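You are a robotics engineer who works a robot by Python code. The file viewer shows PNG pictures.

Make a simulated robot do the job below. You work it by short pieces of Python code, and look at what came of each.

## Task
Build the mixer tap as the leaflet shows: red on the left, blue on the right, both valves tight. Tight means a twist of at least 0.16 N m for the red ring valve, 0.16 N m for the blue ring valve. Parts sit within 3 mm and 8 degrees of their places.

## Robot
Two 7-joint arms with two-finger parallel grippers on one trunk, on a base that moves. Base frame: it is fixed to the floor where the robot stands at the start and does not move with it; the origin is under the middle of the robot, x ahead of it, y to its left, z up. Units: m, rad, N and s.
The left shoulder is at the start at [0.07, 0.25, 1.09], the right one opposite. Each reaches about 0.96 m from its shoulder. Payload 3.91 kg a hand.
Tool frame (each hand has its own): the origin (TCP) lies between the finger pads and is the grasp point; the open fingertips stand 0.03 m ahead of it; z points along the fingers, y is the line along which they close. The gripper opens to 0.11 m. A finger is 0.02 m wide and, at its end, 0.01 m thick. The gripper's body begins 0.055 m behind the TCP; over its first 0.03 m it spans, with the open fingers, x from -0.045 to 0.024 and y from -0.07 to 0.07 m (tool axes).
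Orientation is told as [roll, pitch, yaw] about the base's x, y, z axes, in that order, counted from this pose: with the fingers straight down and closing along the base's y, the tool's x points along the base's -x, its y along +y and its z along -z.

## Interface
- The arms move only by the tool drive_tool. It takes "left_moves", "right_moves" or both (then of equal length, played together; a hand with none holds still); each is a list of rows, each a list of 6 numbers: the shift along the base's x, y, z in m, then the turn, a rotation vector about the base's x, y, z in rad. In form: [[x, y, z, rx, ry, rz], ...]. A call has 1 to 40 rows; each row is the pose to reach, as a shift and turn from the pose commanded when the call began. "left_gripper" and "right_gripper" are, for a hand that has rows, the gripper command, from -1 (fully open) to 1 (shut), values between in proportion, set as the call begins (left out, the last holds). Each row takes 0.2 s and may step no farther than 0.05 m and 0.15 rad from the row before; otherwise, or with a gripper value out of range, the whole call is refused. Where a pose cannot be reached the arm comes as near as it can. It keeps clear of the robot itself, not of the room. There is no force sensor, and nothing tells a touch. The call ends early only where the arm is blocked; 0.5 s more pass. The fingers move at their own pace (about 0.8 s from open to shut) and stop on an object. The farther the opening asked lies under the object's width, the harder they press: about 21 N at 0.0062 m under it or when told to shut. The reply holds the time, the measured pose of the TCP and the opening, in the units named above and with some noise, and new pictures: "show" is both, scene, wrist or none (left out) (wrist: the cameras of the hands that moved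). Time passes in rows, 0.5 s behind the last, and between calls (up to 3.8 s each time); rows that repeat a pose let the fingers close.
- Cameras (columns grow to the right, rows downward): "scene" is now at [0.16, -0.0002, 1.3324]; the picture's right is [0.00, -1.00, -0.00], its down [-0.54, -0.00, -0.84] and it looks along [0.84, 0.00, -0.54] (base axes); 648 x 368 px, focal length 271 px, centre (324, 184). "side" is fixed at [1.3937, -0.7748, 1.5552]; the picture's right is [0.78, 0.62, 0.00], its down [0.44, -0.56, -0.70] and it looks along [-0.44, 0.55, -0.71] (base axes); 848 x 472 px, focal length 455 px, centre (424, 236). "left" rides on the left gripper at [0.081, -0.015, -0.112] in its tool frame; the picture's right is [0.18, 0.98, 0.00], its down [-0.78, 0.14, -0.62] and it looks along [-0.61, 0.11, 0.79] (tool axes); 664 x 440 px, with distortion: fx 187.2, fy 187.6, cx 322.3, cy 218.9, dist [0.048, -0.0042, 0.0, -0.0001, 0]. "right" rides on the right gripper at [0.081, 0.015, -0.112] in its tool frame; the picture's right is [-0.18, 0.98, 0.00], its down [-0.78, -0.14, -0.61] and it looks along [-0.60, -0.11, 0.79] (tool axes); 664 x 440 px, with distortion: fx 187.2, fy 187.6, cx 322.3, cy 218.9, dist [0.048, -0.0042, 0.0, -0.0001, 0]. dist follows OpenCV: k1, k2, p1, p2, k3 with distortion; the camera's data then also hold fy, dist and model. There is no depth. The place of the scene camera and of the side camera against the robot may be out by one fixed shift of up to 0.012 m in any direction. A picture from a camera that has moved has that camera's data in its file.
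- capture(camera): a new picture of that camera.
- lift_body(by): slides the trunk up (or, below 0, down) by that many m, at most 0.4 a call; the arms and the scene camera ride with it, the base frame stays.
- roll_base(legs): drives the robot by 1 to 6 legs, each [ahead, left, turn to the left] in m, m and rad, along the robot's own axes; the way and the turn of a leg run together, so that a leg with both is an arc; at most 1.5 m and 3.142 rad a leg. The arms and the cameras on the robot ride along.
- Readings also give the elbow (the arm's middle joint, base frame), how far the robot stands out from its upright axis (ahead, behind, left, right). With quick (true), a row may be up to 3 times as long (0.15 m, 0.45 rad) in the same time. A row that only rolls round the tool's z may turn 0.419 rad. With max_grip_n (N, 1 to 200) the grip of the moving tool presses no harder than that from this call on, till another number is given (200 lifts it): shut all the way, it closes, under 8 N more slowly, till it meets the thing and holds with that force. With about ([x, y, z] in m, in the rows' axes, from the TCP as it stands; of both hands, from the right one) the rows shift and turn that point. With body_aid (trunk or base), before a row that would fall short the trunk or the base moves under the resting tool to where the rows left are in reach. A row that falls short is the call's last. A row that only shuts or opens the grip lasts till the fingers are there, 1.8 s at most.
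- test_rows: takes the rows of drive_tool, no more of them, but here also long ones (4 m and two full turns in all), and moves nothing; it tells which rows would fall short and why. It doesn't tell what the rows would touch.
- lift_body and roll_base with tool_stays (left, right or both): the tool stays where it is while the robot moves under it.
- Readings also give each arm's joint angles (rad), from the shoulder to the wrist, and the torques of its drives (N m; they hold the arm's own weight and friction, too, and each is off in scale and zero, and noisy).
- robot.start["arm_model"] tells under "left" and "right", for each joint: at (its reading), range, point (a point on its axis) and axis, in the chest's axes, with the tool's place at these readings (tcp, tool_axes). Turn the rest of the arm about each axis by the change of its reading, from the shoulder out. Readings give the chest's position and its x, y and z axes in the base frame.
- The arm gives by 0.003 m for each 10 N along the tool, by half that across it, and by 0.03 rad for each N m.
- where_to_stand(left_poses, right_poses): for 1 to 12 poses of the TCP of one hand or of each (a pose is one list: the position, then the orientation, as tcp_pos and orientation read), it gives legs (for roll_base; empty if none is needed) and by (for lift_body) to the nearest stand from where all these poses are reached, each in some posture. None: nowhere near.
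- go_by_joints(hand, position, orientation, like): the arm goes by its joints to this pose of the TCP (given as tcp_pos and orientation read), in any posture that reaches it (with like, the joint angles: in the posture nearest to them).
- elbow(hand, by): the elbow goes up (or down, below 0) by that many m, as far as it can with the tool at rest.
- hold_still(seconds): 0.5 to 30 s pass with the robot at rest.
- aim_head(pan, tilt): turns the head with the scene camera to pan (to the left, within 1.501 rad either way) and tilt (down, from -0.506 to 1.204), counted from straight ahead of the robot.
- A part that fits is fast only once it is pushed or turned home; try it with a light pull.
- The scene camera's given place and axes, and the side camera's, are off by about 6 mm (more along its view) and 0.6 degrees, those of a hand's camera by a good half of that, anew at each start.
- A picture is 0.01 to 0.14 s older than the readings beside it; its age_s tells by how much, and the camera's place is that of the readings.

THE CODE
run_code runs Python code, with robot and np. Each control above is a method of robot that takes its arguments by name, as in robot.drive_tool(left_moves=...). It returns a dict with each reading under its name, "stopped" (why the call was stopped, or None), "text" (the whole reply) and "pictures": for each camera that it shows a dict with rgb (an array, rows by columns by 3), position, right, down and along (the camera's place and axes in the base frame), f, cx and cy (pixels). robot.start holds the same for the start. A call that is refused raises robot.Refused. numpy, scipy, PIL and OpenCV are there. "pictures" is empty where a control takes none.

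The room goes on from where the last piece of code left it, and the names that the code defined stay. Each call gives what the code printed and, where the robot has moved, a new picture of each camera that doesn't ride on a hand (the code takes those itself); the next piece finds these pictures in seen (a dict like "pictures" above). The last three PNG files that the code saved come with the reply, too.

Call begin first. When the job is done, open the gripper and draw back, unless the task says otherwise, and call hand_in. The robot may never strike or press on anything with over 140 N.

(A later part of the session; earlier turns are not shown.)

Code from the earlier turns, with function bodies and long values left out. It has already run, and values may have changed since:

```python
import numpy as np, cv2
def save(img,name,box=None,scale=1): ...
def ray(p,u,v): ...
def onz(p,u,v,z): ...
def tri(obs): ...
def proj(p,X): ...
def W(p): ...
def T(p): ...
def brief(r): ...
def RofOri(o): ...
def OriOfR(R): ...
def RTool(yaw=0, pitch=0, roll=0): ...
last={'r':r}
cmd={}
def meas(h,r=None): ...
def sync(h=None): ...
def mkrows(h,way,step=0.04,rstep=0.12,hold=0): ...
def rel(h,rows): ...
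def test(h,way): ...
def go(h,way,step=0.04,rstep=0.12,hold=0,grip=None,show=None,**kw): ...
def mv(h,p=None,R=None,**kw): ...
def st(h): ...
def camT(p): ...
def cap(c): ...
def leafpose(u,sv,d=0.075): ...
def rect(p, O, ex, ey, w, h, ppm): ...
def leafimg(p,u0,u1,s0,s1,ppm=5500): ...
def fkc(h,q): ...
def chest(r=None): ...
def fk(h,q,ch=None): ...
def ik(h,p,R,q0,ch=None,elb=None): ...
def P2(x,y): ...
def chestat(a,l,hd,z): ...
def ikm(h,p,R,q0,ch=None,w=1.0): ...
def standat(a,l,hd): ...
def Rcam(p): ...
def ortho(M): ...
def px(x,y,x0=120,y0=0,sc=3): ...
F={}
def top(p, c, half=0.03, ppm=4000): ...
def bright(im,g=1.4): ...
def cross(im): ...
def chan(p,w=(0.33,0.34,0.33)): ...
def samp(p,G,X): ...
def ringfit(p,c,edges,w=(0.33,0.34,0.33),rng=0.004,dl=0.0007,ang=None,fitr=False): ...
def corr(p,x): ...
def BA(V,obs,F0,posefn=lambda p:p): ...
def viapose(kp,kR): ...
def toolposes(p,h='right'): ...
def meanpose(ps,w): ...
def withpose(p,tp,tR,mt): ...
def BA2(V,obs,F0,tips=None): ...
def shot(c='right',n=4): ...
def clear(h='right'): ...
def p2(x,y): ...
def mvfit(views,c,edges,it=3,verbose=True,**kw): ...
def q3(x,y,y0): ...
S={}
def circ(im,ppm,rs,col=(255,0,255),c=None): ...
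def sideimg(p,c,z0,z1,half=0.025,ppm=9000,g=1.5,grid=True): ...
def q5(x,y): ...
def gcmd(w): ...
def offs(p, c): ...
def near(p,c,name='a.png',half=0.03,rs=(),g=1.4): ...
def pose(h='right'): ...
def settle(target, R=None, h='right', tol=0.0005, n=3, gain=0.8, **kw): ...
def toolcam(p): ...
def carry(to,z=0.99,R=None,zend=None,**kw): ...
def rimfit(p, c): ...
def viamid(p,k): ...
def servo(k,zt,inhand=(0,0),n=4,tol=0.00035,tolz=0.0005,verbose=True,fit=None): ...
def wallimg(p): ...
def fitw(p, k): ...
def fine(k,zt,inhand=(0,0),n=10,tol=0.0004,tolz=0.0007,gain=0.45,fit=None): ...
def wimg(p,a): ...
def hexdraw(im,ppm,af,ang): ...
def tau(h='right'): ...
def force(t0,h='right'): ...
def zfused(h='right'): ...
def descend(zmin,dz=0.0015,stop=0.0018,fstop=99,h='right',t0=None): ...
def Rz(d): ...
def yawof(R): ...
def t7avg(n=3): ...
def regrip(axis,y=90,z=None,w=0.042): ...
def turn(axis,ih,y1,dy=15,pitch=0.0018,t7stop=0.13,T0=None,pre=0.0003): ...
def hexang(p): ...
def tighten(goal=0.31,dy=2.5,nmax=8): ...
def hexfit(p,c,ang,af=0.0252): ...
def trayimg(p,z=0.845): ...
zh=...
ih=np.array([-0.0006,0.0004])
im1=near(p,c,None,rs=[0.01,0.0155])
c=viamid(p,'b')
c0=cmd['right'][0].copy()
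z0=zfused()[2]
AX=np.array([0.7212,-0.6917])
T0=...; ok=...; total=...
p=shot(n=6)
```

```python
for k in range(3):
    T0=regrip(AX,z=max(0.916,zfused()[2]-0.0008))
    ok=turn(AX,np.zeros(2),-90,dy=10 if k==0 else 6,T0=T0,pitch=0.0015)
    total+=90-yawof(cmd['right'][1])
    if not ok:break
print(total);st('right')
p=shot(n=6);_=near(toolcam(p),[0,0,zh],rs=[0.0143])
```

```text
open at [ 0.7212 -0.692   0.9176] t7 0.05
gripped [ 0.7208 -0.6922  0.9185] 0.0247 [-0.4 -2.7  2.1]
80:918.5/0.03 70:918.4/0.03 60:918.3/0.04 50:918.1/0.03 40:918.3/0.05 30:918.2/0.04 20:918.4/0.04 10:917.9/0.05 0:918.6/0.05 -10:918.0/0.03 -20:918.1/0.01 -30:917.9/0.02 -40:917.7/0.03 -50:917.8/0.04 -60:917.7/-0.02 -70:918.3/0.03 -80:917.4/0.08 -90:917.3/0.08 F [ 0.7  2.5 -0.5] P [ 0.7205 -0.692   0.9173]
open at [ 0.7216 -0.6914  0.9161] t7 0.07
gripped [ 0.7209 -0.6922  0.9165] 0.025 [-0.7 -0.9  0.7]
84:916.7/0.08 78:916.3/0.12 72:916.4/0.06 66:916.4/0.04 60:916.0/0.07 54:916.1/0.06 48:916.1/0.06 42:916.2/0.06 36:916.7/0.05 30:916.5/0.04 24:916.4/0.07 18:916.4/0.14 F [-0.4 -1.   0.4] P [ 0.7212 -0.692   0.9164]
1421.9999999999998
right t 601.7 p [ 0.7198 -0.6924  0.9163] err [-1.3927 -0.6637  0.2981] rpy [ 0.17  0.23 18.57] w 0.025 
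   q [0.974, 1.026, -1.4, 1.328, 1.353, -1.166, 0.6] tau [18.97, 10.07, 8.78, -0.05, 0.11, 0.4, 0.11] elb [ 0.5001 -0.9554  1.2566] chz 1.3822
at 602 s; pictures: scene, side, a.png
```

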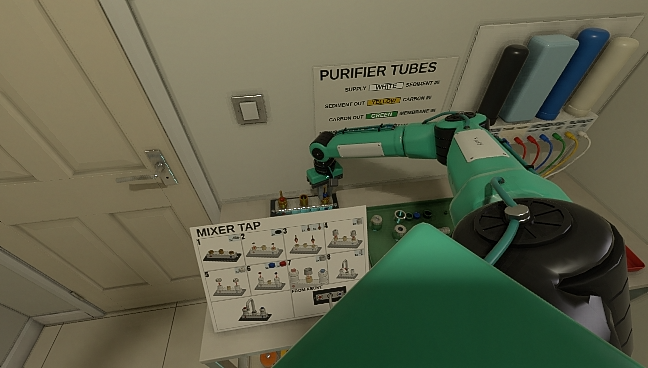

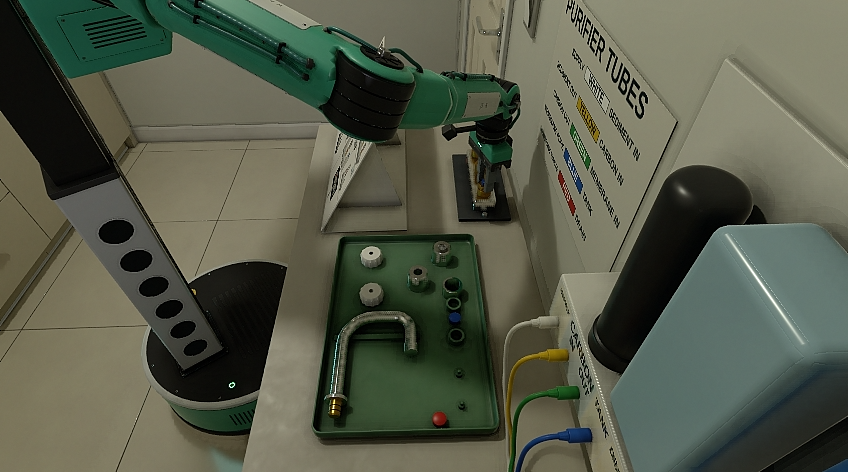

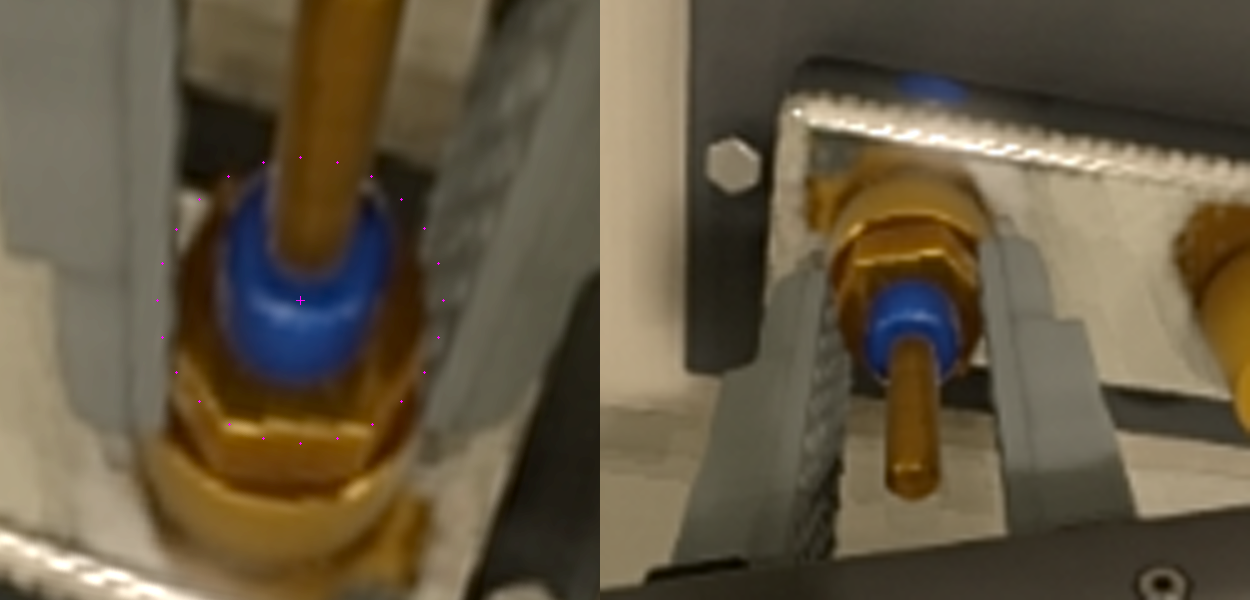

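```python
tighten(goal=0.36,dy=2.0,nmax=14)
```

```text
yaw 16.0 meas 16.45 t7 0.178 w 0.0250 [18.95 10.07  8.84  0.01  0.14  0.42  0.15]
yaw 14.0 meas 14.62 t7 0.190 w 0.0250 [18.91 10.08  8.82  0.07  0.14  0.43  0.2 ]
yaw 12.0 meas 12.79 t7 0.226 w 0.0250 [18.82 10.13  8.75 -0.05  0.14  0.47  0.2 ]
yaw 10.0 meas 10.49 t7 0.242 w 0.0250 [18.93 10.12  8.78 -0.04  0.16  0.4   0.22]
yaw 8.0 meas 8.55 t7 0.268 w 0.0250 [18.85 10.18  8.74 -0.06  0.19  0.38  0.25]
yaw 6.0 meas 6.48 t7 0.282 w 0.0250 [18.97 10.01  8.86 -0.06  0.16  0.38  0.3 ]
yaw 4.0 meas 4.71 t7 0.314 w 0.0250 [18.75 10.16  8.69  0.1   0.19  0.37  0.34]
yaw 2.0 meas 2.53 t7 0.310 w 0.0250 [18.9  10.3   8.56  0.2   0.17  0.38  0.3 ]
yaw -0.0 meas 0.41 t7 0.318 w 0.0250 [18.86 10.25  8.77  0.15  0.18  0.38  0.28]
yaw -2.0 meas -1.37 t7 0.356 w 0.0250 [18.69 10.37  8.92  0.11  0.23  0.44  0.33]
yaw -4.0 meas -3.03 t7 0.548 w 0.0248 [18.   10.22  8.31  0.35  0.48  0.27  0.56]
at 629 s; pictures: scene, side, a.png
```

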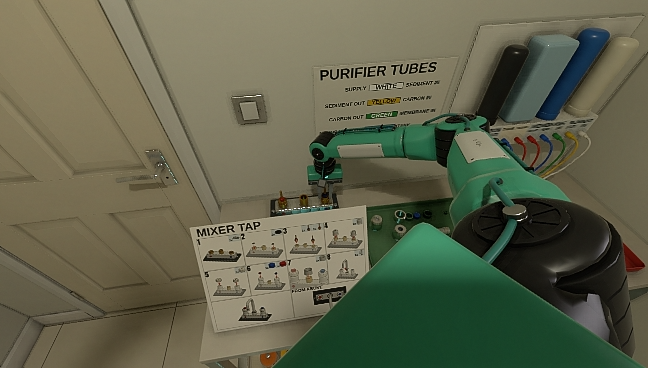

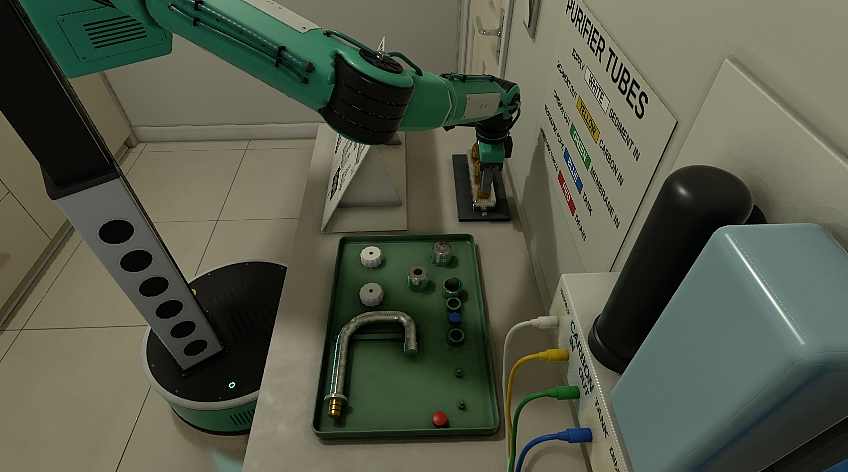

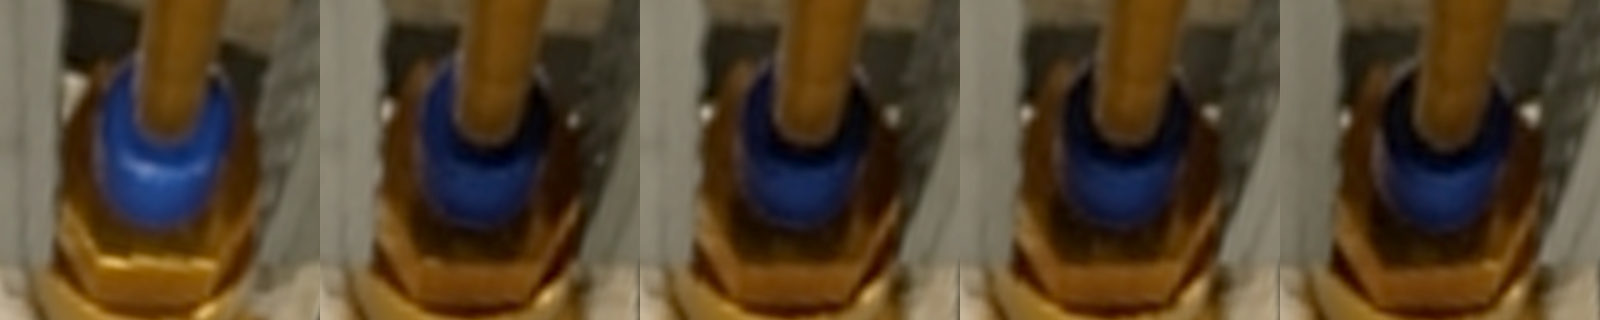

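```python
mv('right',grip=gcmd(0.04),hold=4)
mv('right',cmd['right'][0]+[0,0,0.07],step=0.015)
C=[]
for pos,R in [([0.70,-0.66,0.99],RTool(0)),([0.70,-0.57,0.99],RTool(0)),([0.715,-0.617,1.0],RTool(0,-22))]:
    mv('right',pos,R,hold=2,grip=-1);C.append(shot(n=6));print(clear())
save(np.vstack([bright(p['rgb'][70:230,190:490],1.2) for p in C]),'a.png',None,3)
save(np.hstack([sideimg(C[2],S[k],0.85,0.95,0.025,7000,1.3) for k in'rmb']),'b.png')
```

```text
0.18002473758027066
0.16951885189042415
0.15655736186364358
at 636 s; pictures: scene, side, a.png, b.png
```

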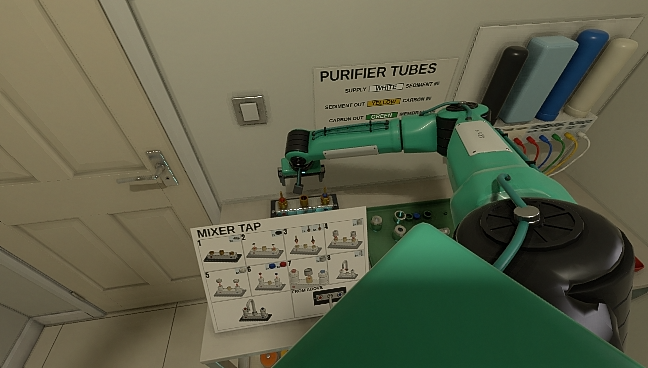

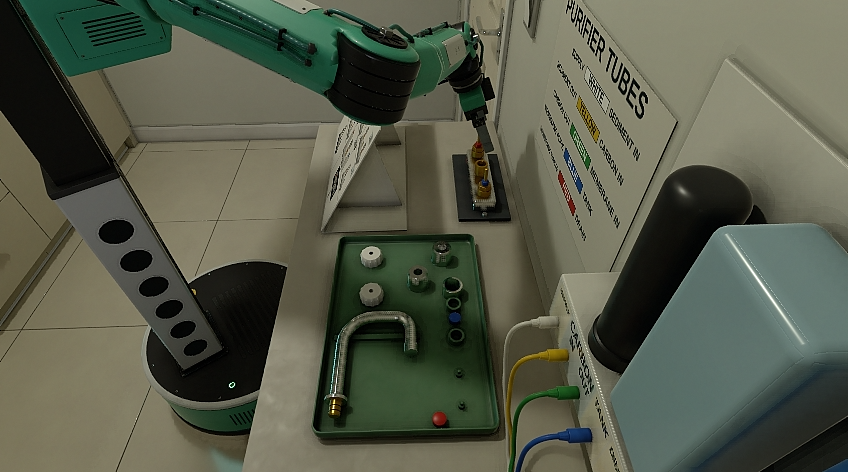

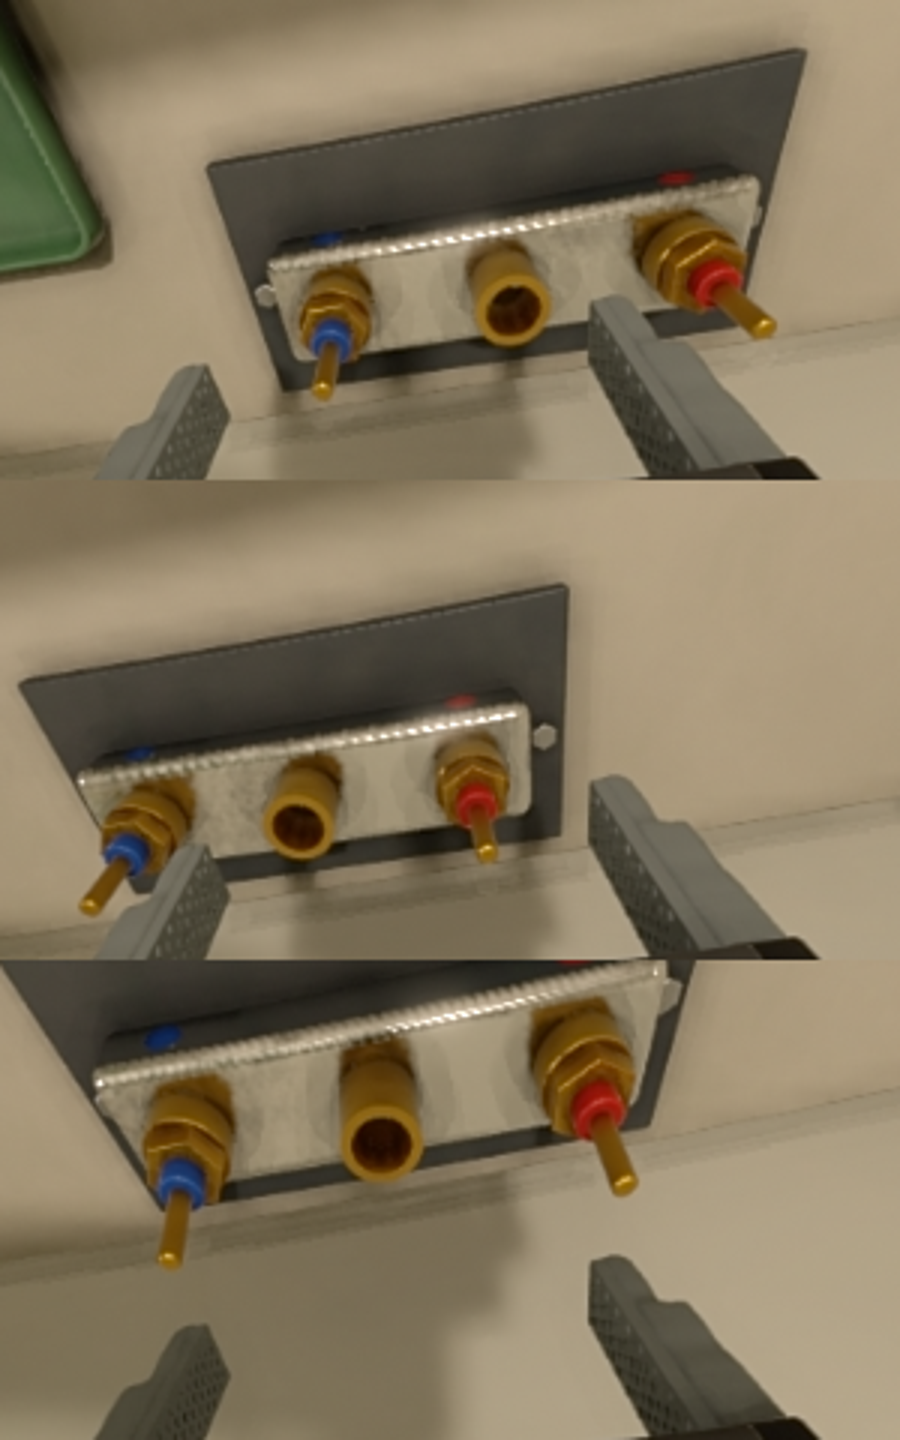

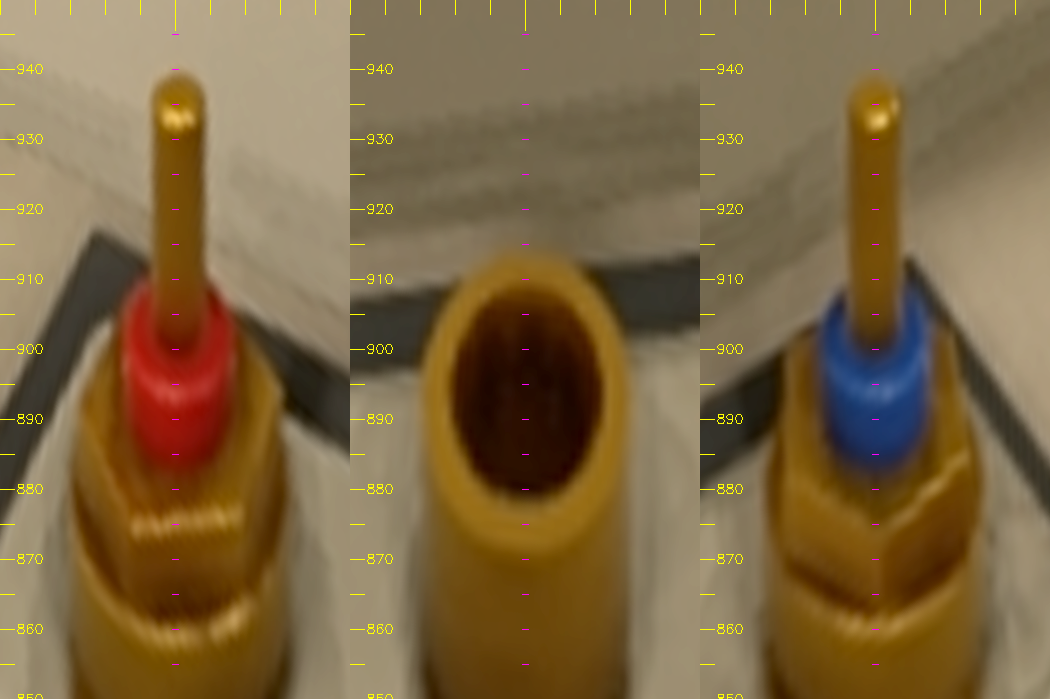

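```python
mv('right',[0.70,-0.64,1.01],RTool(0))
carry(F['s2'],z=1.01,zend=0.94,grip=gcmd(0.056));st('right')
def fitshroud(p,k):
    c,scv,_=ringfit(p,np.array([k[0],k[1],0.8614]),[(0.0081,1),(0.0171,-1)],rng=0.0028);fitshroud.sc=scv;return c
p=shot(n=4);c=fitshroud(p,F['s2']);print(c,fitshroud.sc,offs(p,c))
if fitshroud.sc>0.3:
    p,c=servo(c,0.90,fit=fitshroud,n=1,tol=0.0005,tolz=0.002);print(fitshroud.sc)
_=near(p,c,rs=[0.0081,0.0171])
```

```text
right t 640.5 p [ 0.563  -0.9183  0.939 ] err [-0.1585 -0.1083 -1.    ] rpy [0.06 0.23 0.01] w 0.0553 
   q [0.731, 1.642, -1.504, 1.862, 1.368, -0.82, 0.906] tau [5.76, 16.88, 7.24, -0.72, 0.06, 0.03, 0.01] elb [ 0.3844 -1.1191  1.385 ] chz 1.3794
[ 0.5632 -0.9181  0.8614] 0.7700522963141392 [  0.0179   0.8472 -77.8243]
servo [  0.0179   0.8472 -39.2243] [ 0.5632 -0.919   0.9392] [ 0.5632 -0.9181  0.8614]
servo [-0.5039  0.3213 -0.535 ] [ 0.5634 -0.9182  0.9005] [ 0.5629 -0.9179  0.8614]
0.5960381606993521
at 643 s; pictures: scene, side, a.png
```

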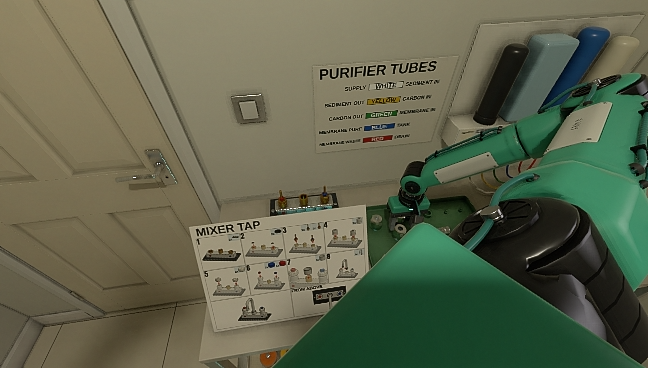

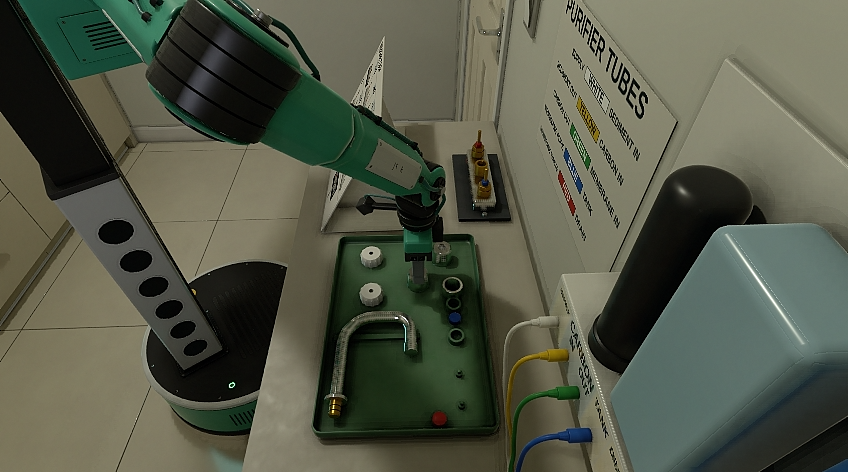

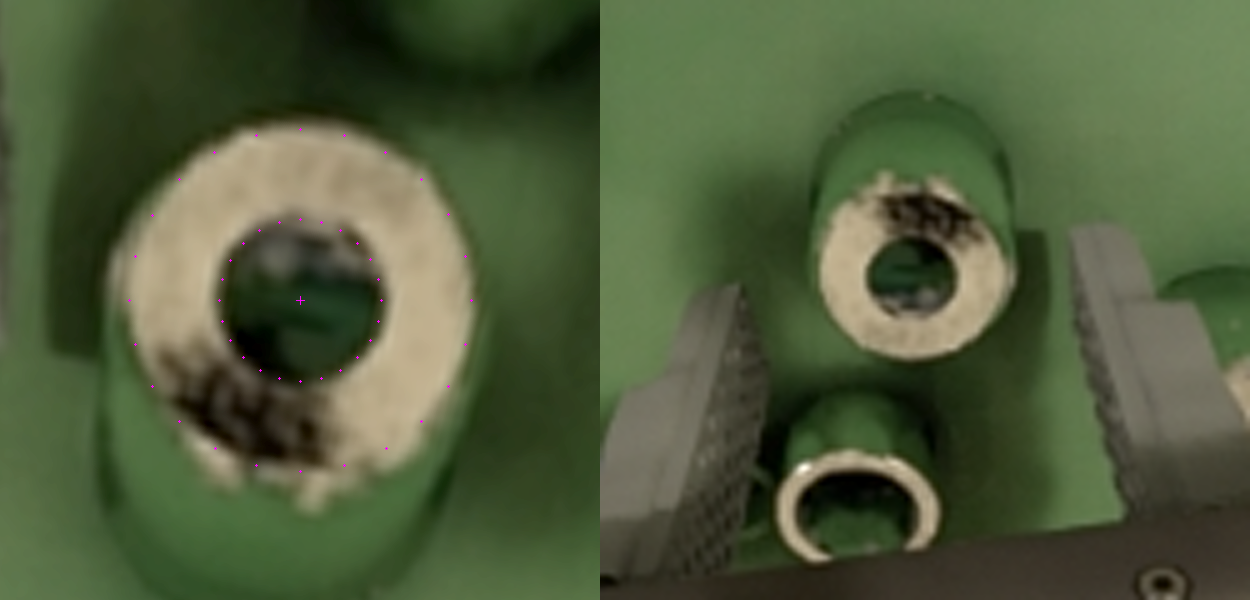

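```python
def pick(zgrip,lift=0.08):
    mv('right',grip=1,hold=7,max_grip_n=6)
    mv('right',grip=1,hold=3,max_grip_n=200);st('right')
    pg=shot(n=4)
    mv('right',cmd['right'][0]+[0,0,0.012],step=0.004)
    mv('right',cmd['right'][0]+[0,0,lift],step=0.02,hold=1)
    p=shot(n=6);print('w',last['r']['right_gripper_width'])
    return pg,p
mv('right',cmd['right'][0]+[0,0,-0.028],step=0.008,hold=2)
p,c=servo(c,0.871,fit=fitshroud,n=2,tol=0.0006,tolz=0.001);print(fitshroud.sc)
if fitshroud.sc>0.3:
    pg,p=pick(0.871);zh=0.8614-pg['P'][2];tc=toolcam(p)
    for q in(pg,p):
        ci,scv,rr=ringfit(toolcam(q),[0,0,zh],[(0.0081,1),(0.0171,-1)],rng=0.002,fitr=True);print('in hand',ci*1000,scv,rr)
    _=near(tc,ci,rs=[0.0081,0.0171])
```

```text
servo [ 1.4398 -0.0125 -1.7574] [ 0.5633 -0.9182  0.8728] [ 0.5647 -0.9183  0.8614]
servo [-0.8927  0.359   0.0749] [ 0.5643 -0.9185  0.8709] [ 0.5634 -0.9182  0.8614]
servo [ 0.3663 -0.966  -0.2876] [ 0.5637 -0.9175  0.8713] [ 0.5641 -0.9185  0.8614]
0.4219783415714192
right t 649.4 p [ 0.5639 -0.9179  0.8715] err [ 0.2499 -0.6984  0.4068] rpy [0.06 0.4  0.01] w 0.0398 
   q [0.682, 1.501, -1.581, 1.714, 1.319, -0.702, 0.934] tau [6.92, 17.48, 5.97, -0.8, -0.02, 0.19, 0.05] elb [ 0.4084 -1.0959  1.3505] chz 1.386
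w 0.0398
in hand [ 1.2862  0.2216 -9.5418] 0.45307030598464354 [np.float64(0.00740347550585944), np.float64(0.016490298515261567)]
in hand [ 1.0139 -0.082  -9.5418] 0.4854396279044107 [np.float64(0.00766317974175958), np.float64(0.016485066311899912)]
at 652 s; pictures: scene, side, a.png
```

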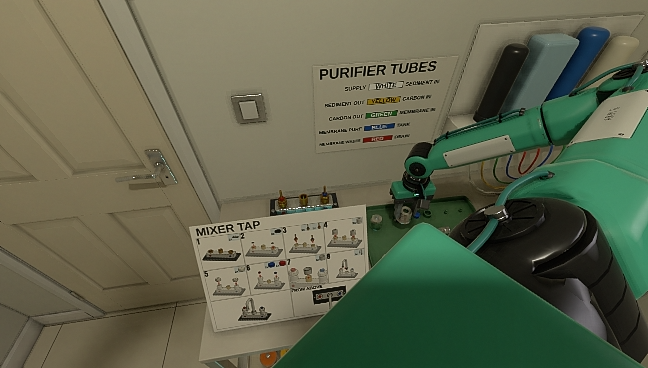

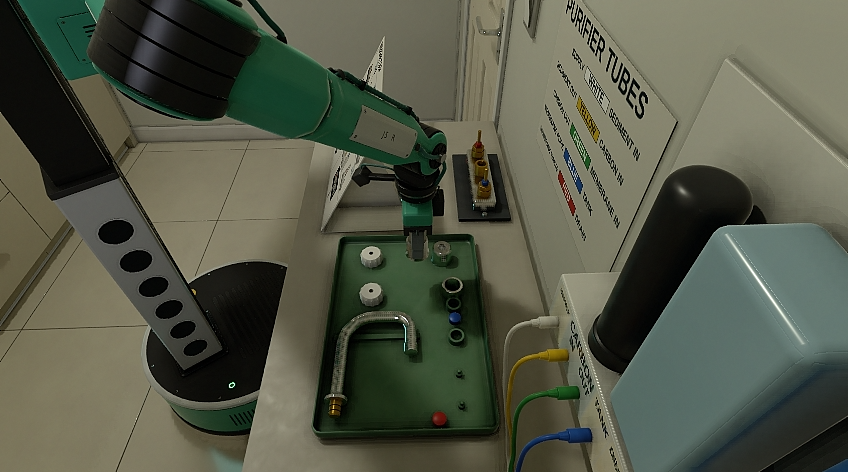

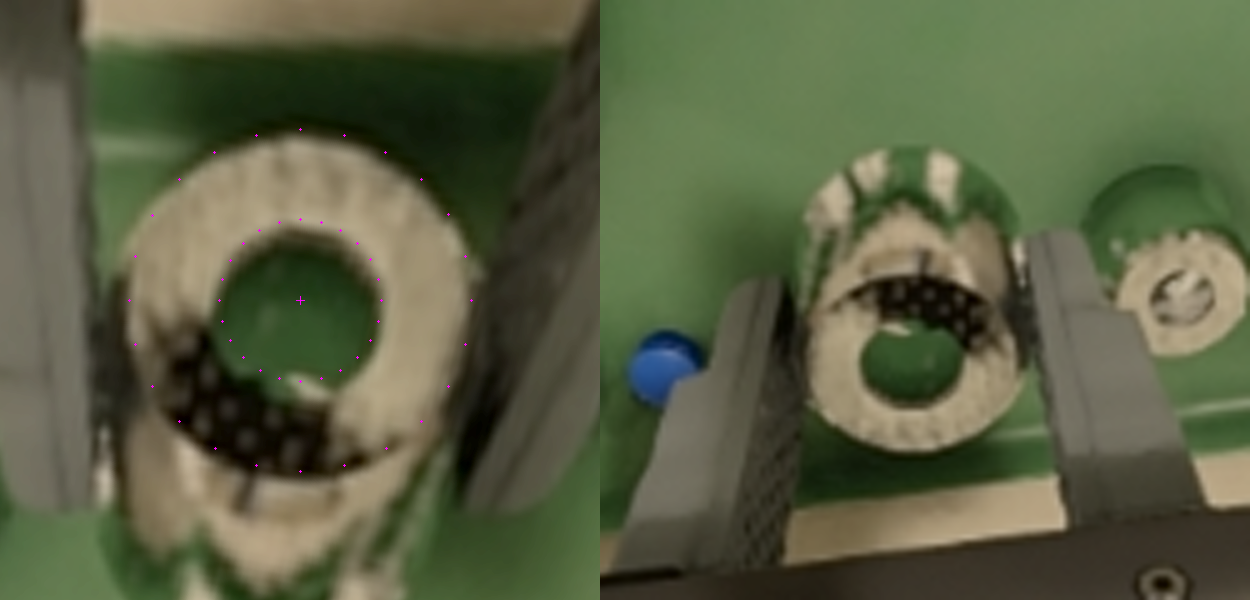

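```python
ih=np.array([0.0003,0.00015])
carry(S['r'],z=1.005,zend=0.995);st('right')
p,c=servo('r',0.992,ih,n=1,tol=0.0007,tolz=0.002)
mv('right',cmd['right'][0]+[0,0,-0.04],step=0.01,hold=2)
p,c,ok=fine('r',0.947,ih,tol=0.00045,tolz=0.0015);st('right')
im1=near(p,[c[0],c[1],p['P'][2]+zh],None,rs=[0.0081,0.0171])
T0=tau()
if ok: descend(0.908,dz=0.0025,stop=0.002)
p=shot(n=6);c=viamid(p,'r');print(offs(p,c));save(np.vstack([im1,near(p,[c[0],c[1],p['P'][2]+zh],None,rs=[0.0081,0.0171])]),'a.png')
```

```text
right t 654.9 p [ 0.7238 -0.5425  0.9953] err [ 0.0748 -0.0523  0.3   ] rpy [0.17 0.34 0.01] w 0.0398 
   q [1.152, 0.791, -1.389, 1.272, 1.328, -1.37, 1.082] tau [23.61, 4.94, 9.18, 0.36, 0.1, 0.24, -0.02] elb [ 0.5367 -0.8569  1.2651] chz 1.382
servo [-0.0675 -0.1416 -3.4535] [ 0.7238 -0.5426  0.9955] [ 0.724  -0.5426  0.882 ]
servo [-0.3691  0.0079  0.4553] [ 0.7238 -0.5425  0.9915] [ 0.7238 -0.5424  0.882 ]
fine [ 0.34  0.49 -3.87]; fine [-1.13  0.52 -1.05]; fine [ 0.19  0.43 -0.74]; fine [ 0.21 -0.33 -0.91]; 
right t 658.4 p [ 0.7232 -0.5418  0.9478] err [-0.2138  0.0785  0.2176] rpy [ 0.06  0.34 -0.05] w 0.0398 
   q [1.091, 0.75, -1.391, 1.197, 1.302, -1.302, 1.056] tau [24.09, 6.24, 8.43, 0.82, 0.01, 0.2, 0.01] elb [ 0.5271 -0.8441  1.2428] chz 1.3818
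z 0.9451 P [ 0.722  -0.5412  0.9438] err [-1.4  0.7 -1.2] F [-0.2 -0.1  0.5] t7 0.05
z 0.9426 P [ 0.723  -0.5422  0.9429] err [-0.4 -0.3  0.3] F [-0.3  0.2  0.6] t7 0.06
z 0.9401 P [ 0.7229 -0.5422  0.9399] err [-0.5 -0.3 -0.2] F [-0.1 -0.1  0.1] t7 0.02
z 0.9376 P [ 0.7222 -0.5418  0.9378] err [-1.2  0.1  0.2] F [0.1 0.5 0.1] t7 0.07
z 0.9351 P [ 0.7225 -0.5419  0.9353] err [-0.9  0.   0.2] F [-0.   0.2  0.3] t7 0.01
z 0.9326 P [ 0.7231 -0.5418  0.9328] err [-0.3  0.1  0.2] F [ 0.2  0.5 -0.6] t7 0.02
z 0.9301 P [ 0.7236 -0.5425  0.9308] err [ 0.2 -0.6  0.7] F [-0.3 -0.   0.5] t7 0.05
z 0.9276 P [ 0.7231 -0.5412  0.9295] err [-0.3  0.6  1.9] F [0.2 1.2 3. ] t7 0.04
z 0.9251 P [ 0.7227 -0.5417  0.9292] err [-0.8  0.2  4.1] F [-0.2  0.   7.2] t7 -0.01
[  0.134    0.0243 -45.9848]
at 664 s; pictures: scene, side, a.png
```

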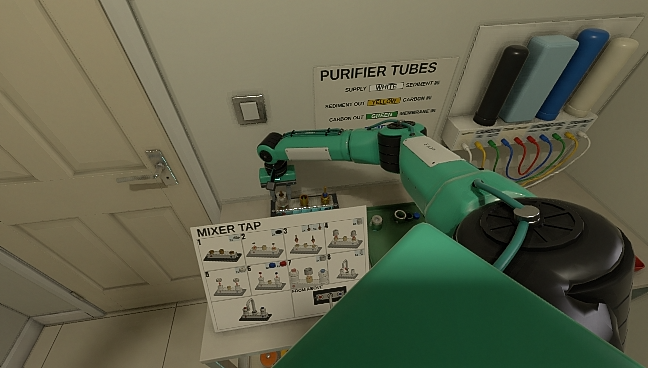

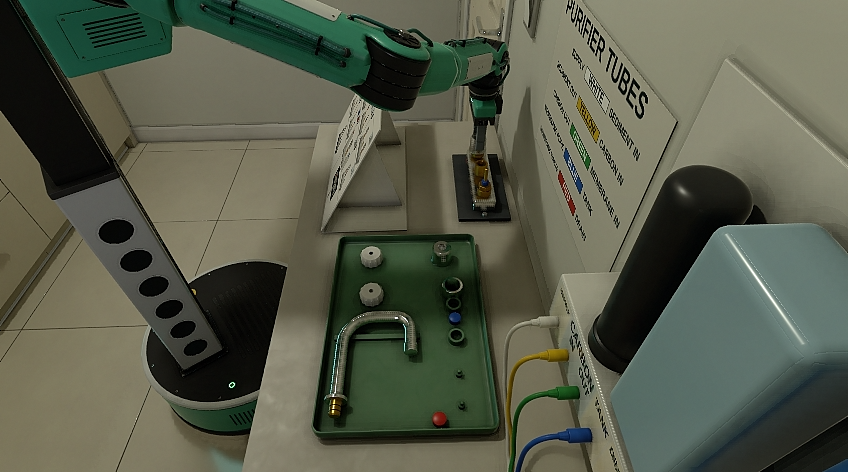

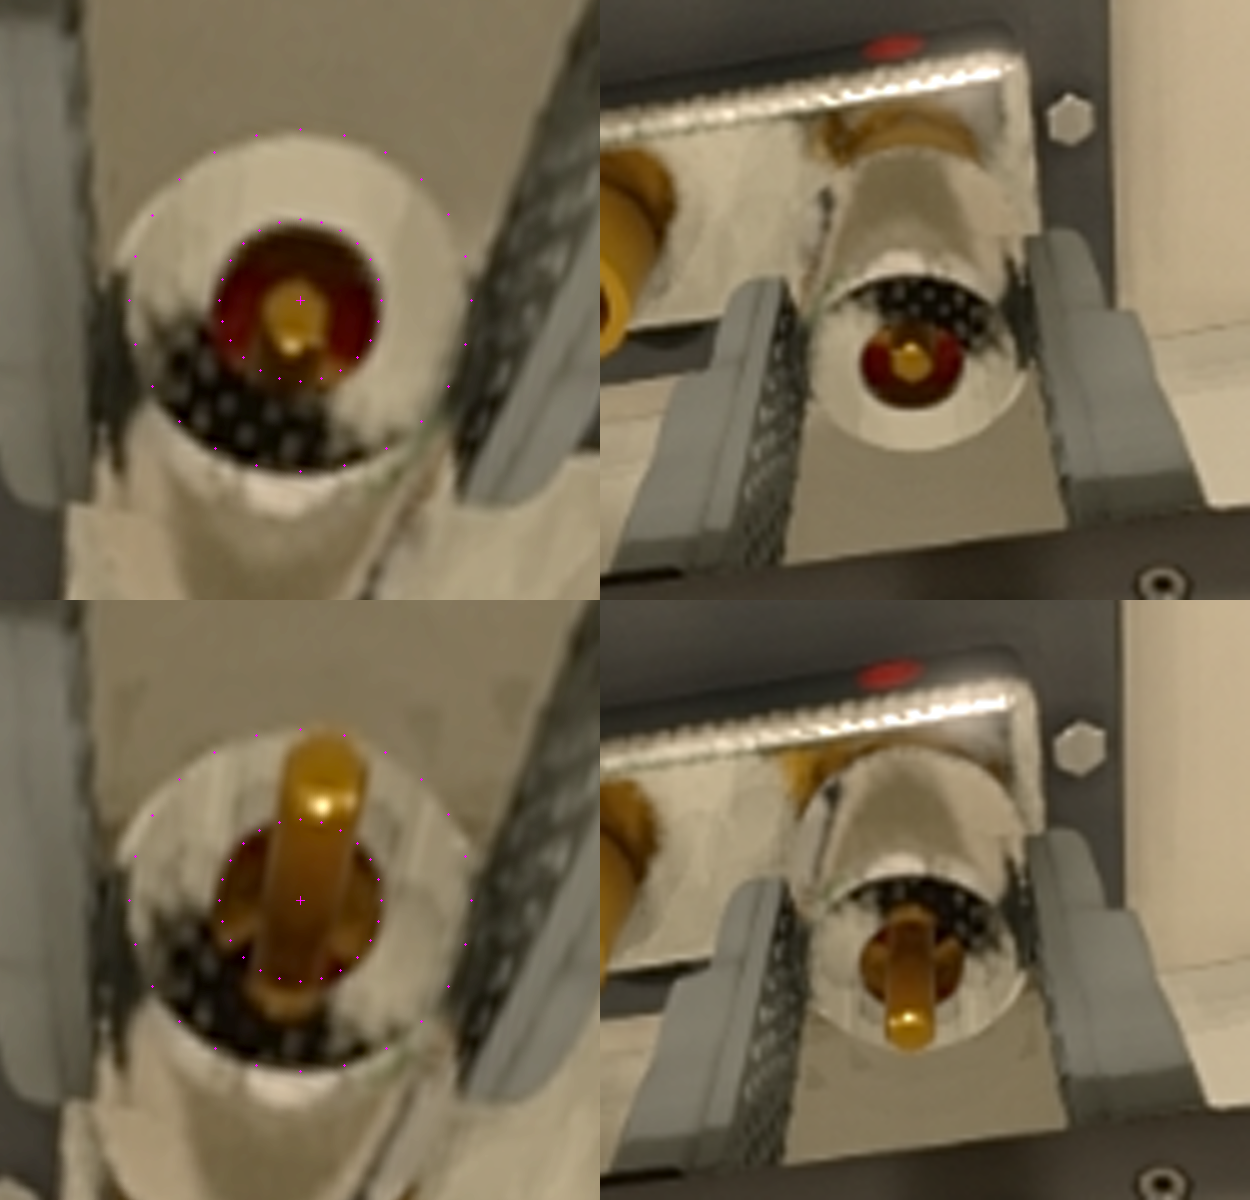

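```python
c0=cmd['right'][0].copy()
for z in(0.929,0.931,0.933):
    mv('right',[*c0[:2],z],hold=2);print(z,zfused(),force(T0).round(1))
p=shot(n=6);c=viamid(p,'r');print(offs(p,c),np.degrees(OriOfR(p['R'])))
tc=toolcam(p)
save(np.hstack([circ(cross(bright(top(tc,[0,0,zh-0.039],0.03,10000),1.3)),10000,[0.0215]),circ(cross(bright(top(tc,[0,0,zh],0.03,10000),1.3)),10000,[0.0081,0.0171])]),'a.png')
```

```text
0.929 [ 0.723  -0.5415  0.929 ] [-0.   0.6  1.7]
0.931 [ 0.7226 -0.5427  0.9307] [-0.   0.1 -0.2]
0.933 [ 0.7223 -0.5421  0.9324] [0.3 0.1 0. ]
[  0.77    -0.0483 -50.5124] [0.0429 0.358  0.0677]
at 666 s; pictures: scene, side, a.png
```

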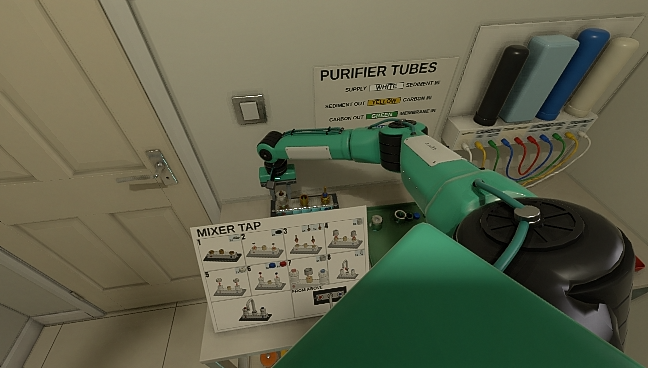

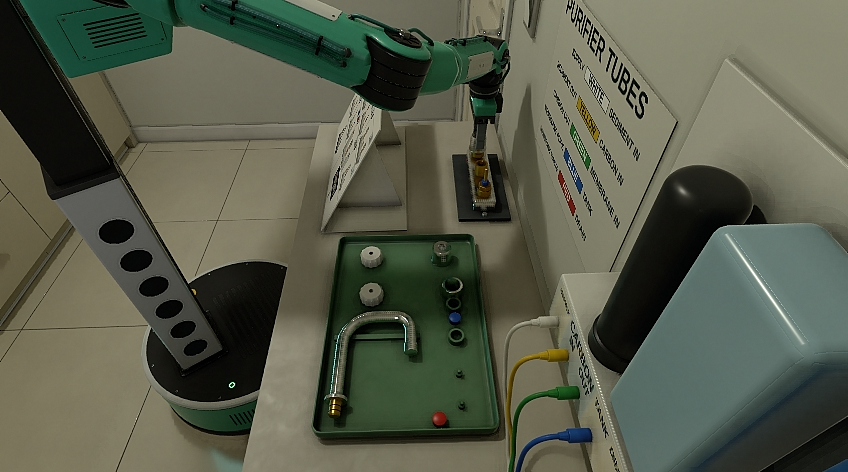

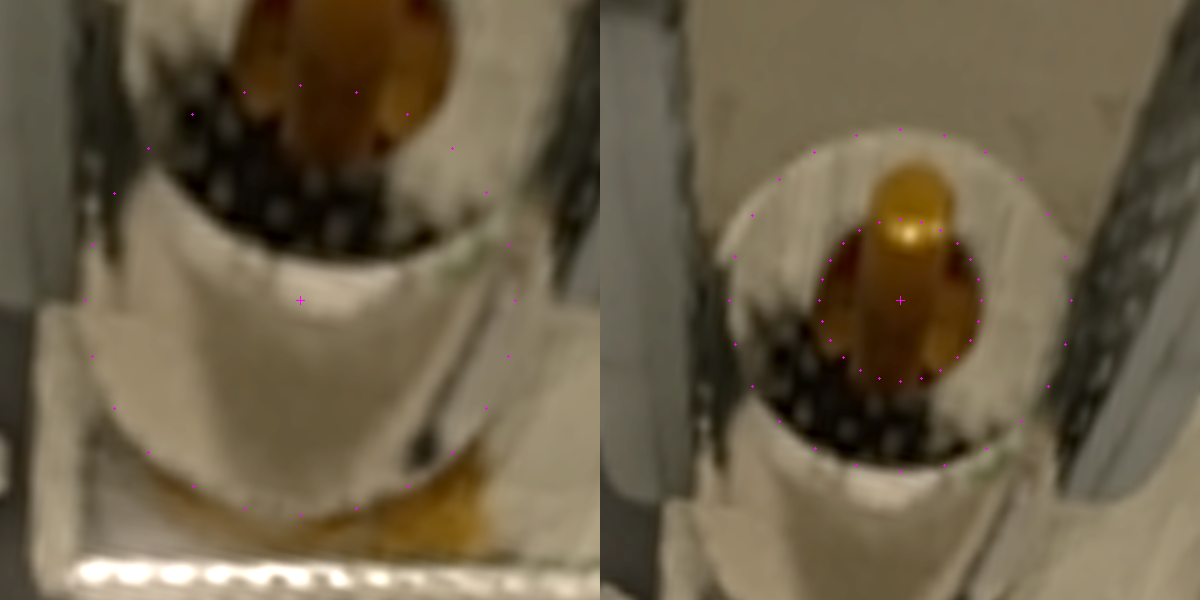

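```python
def search(center,zpush,zc,radii=(0,0.0008,0.0014),nang=8,T0=None,drop=0.0012):
    # touch down at offsets round center; success when the hand goes below contact height zc
    for rad in radii:
        for k in range(1 if rad==0 else nang):
            t=2*np.pi*k/nang;xy=np.array(center[:2])+rad*np.array([np.cos(t),np.sin(t)])
            go('right',[([*cmd['right'][0][:2],zc+0.002],None),([*xy,zc+0.002],None),([*xy,zc+0.002],None),([*xy,zpush],None)],step=0.002,hold=1)
            P=zfused();f=force(T0);print('r %.1f a %d'%(rad*1000,np.degrees(t)),P,'F',f.round(1))
            if P[2]<zc-drop:return True
    return False
ctr=np.array([0.7237,-0.5422])
ok=search(ctr,0.9268,0.9293,radii=(0,0.0008),T0=T0)
```

```text
r 0.0 a 0 [ 0.7221 -0.543   0.9288] F [0.3 0.7 3. ]
r 0.8 a 0 [ 0.724  -0.5419  0.9258] F [-0.2  0.2  0.5]
at 670 s; pictures: scene, side
```

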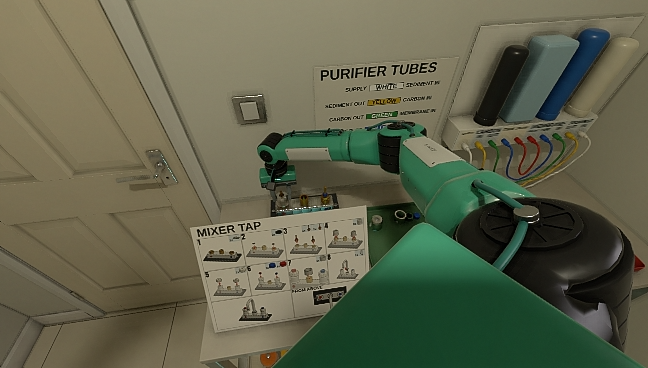

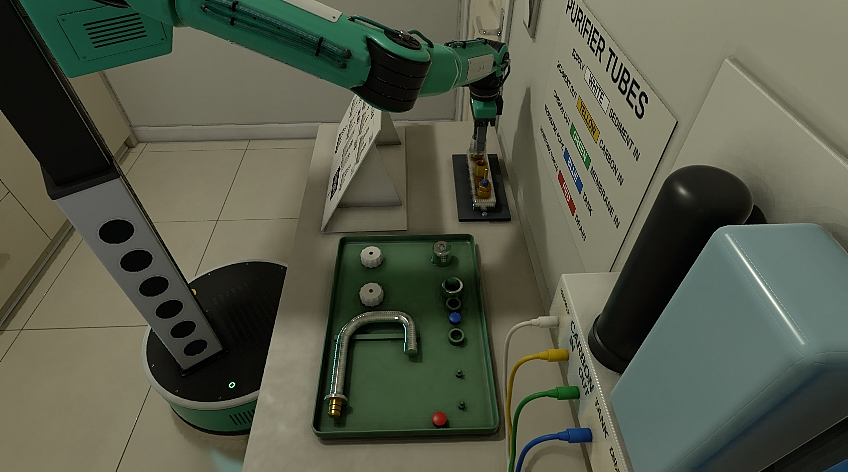

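```python
p=shot(n=3);c=viamid(p,'r');print(offs(p,c))
descend(0.905,dz=0.002,stop=0.0028,fstop=8,t0=T0)
p=shot(n=6);c=viamid(p,'r');print(offs(p,c));_=near(p,[c[0],c[1],p['P'][2]+zh],rs=[0.0081,0.0171])
```

```text
[ -0.6079   0.692  -44.0972]
z 0.9248 P [ 0.7235 -0.5424  0.9237] err [-1.  -0.2 -1.1] F [-0.1  0.6 -0.4] t7 0.05
z 0.9228 P [ 0.7246 -0.5428  0.9221] err [ 0.1 -0.6 -0.7] F [-0.2 -0.   0.4] t7 0.09
z 0.9208 P [ 0.7243 -0.5419  0.9205] err [-0.2  0.3 -0.3] F [0.3 0.2 0.1] t7 0.0
z 0.9188 P [ 0.7244 -0.5414  0.9181] err [-0.1  0.8 -0.7] F [-0.1  0.4  0.7] t7 0.06
z 0.9168 P [ 0.7238 -0.5424  0.9165] err [-0.7 -0.2 -0.3] F [-0.1  0.4  0.5] t7 0.05
z 0.9148 P [ 0.7253 -0.5423  0.9149] err [ 0.8 -0.1  0.1] F [0.  0.2 0.4] t7 0.02
z 0.9128 P [ 0.7241 -0.5429  0.9131] err [-0.4 -0.7  0.3] F [0.  0.3 0.8] t7 0.05
z 0.9108 P [ 0.7241 -0.5426  0.9131] err [-0.4 -0.4  2.3] F [ 0.1 -0.6  4.6] t7 0.03
z 0.9088 P [ 0.7241 -0.5426  0.9131] err [-0.4 -0.4  4.3] F [-0.4 -1.2  9.1] t7 0.01
[ -1.3111   0.7016 -29.8511]
at 675 s; pictures: scene, side, a.png
```

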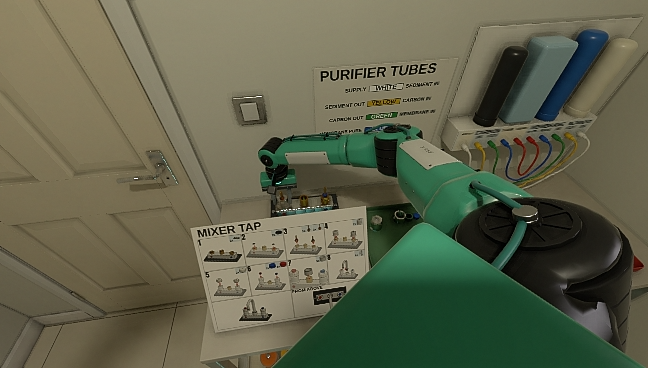

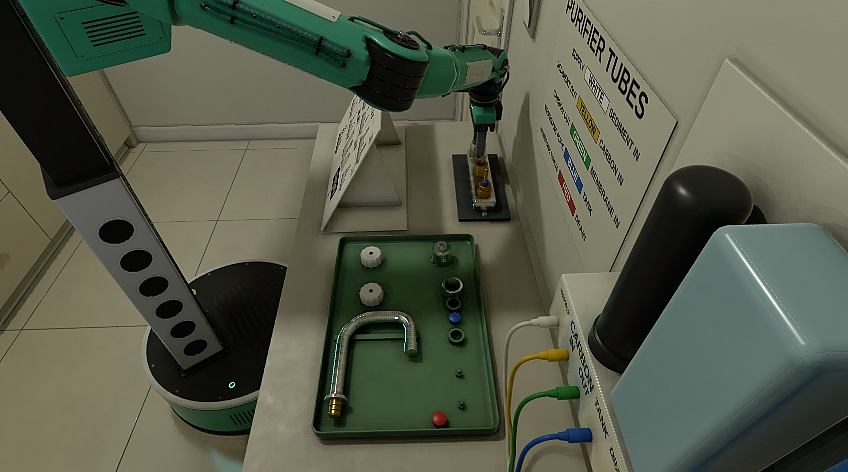

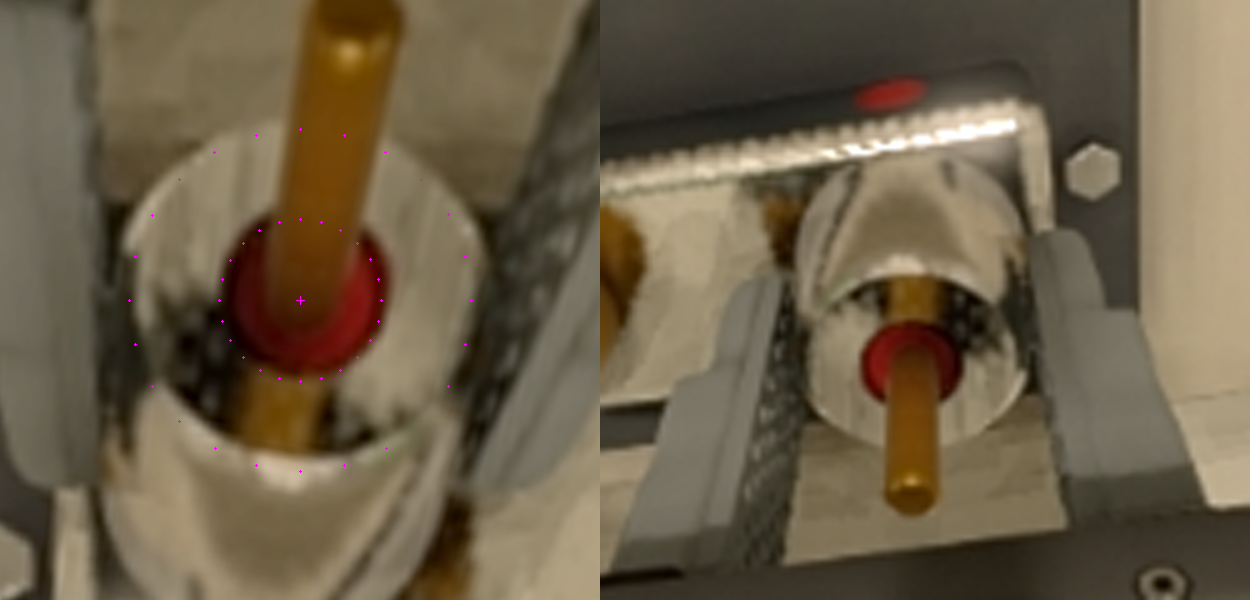

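```python
def pulltest(z0,T0,up=0.003,back=-0.001):
    c0=cmd['right'][0].copy()
    for z in(z0,z0+up,z0+back):
        mv('right',[*c0[:2],z],hold=2,step=0.003);print('cmd %.4f'%z,zfused(),force(T0).round(1))
pulltest(0.9131,T0,back=-0.003)
mv('right',[*cmd['right'][0][:2],0.9125],hold=1)
mv('right',grip=gcmd(0.052),hold=4)
mv('right',cmd['right'][0]+[0,0,0.08],step=0.016,hold=1)
p=shot(n=4);im1=near(p,[*S['r'][:2],0.9035],None,rs=[0.0081,0.0171])
carry(F['s1'],z=1.0,zend=0.94,grip=gcmd(0.054));st('right')
p=shot(n=4);c=fitshroud(p,F['s1']);print(c,fitshroud.sc,offs(p,c))
if fitshroud.sc>0.3:
    p,c=servo(c,0.90,fit=fitshroud,n=1,tol=0.0005,tolz=0.002);print(fitshroud.sc)
save(np.vstack([im1,near(p,c,None,rs=[0.0081,0.0171])]),'a.png')
```

```text
cmd 0.9131 [ 0.7242 -0.5416  0.9135] [0.4 0.3 1.4]
cmd 0.9161 [ 0.7243 -0.5417  0.9157] [ 0.5  0.4 -0.5]
cmd 0.9101 [ 0.7241 -0.542   0.9123] [-0.6 -0.5  5.5]
right t 683.8 p [ 0.6135 -0.8538  0.9408] err [-0.4699  0.2981  0.8   ] rpy [0.06 0.29 0.12] w 0.054 
   q [0.792, 1.478, -1.429, 1.754, 1.365, -0.963, 0.937] tau [9.44, 15.74, 7.94, -0.3, 0.03, 0.08, 0.03] elb [ 0.4181 -1.0876  1.3473] chz 1.3844
[ 0.6149 -0.8533  0.8614] 0.766695369880219 [  1.2069   1.2789 -79.2077]
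servo [  1.2069   1.2789 -40.6077] [ 0.6137 -0.8546  0.9406] [ 0.6149 -0.8533  0.8614]
servo [-0.543   0.2927  1.0497] [ 0.6148 -0.8542  0.899 ] [ 0.6143 -0.854   0.8614]
0.4141751687536871
at 687 s; pictures: scene, side, a.png
```

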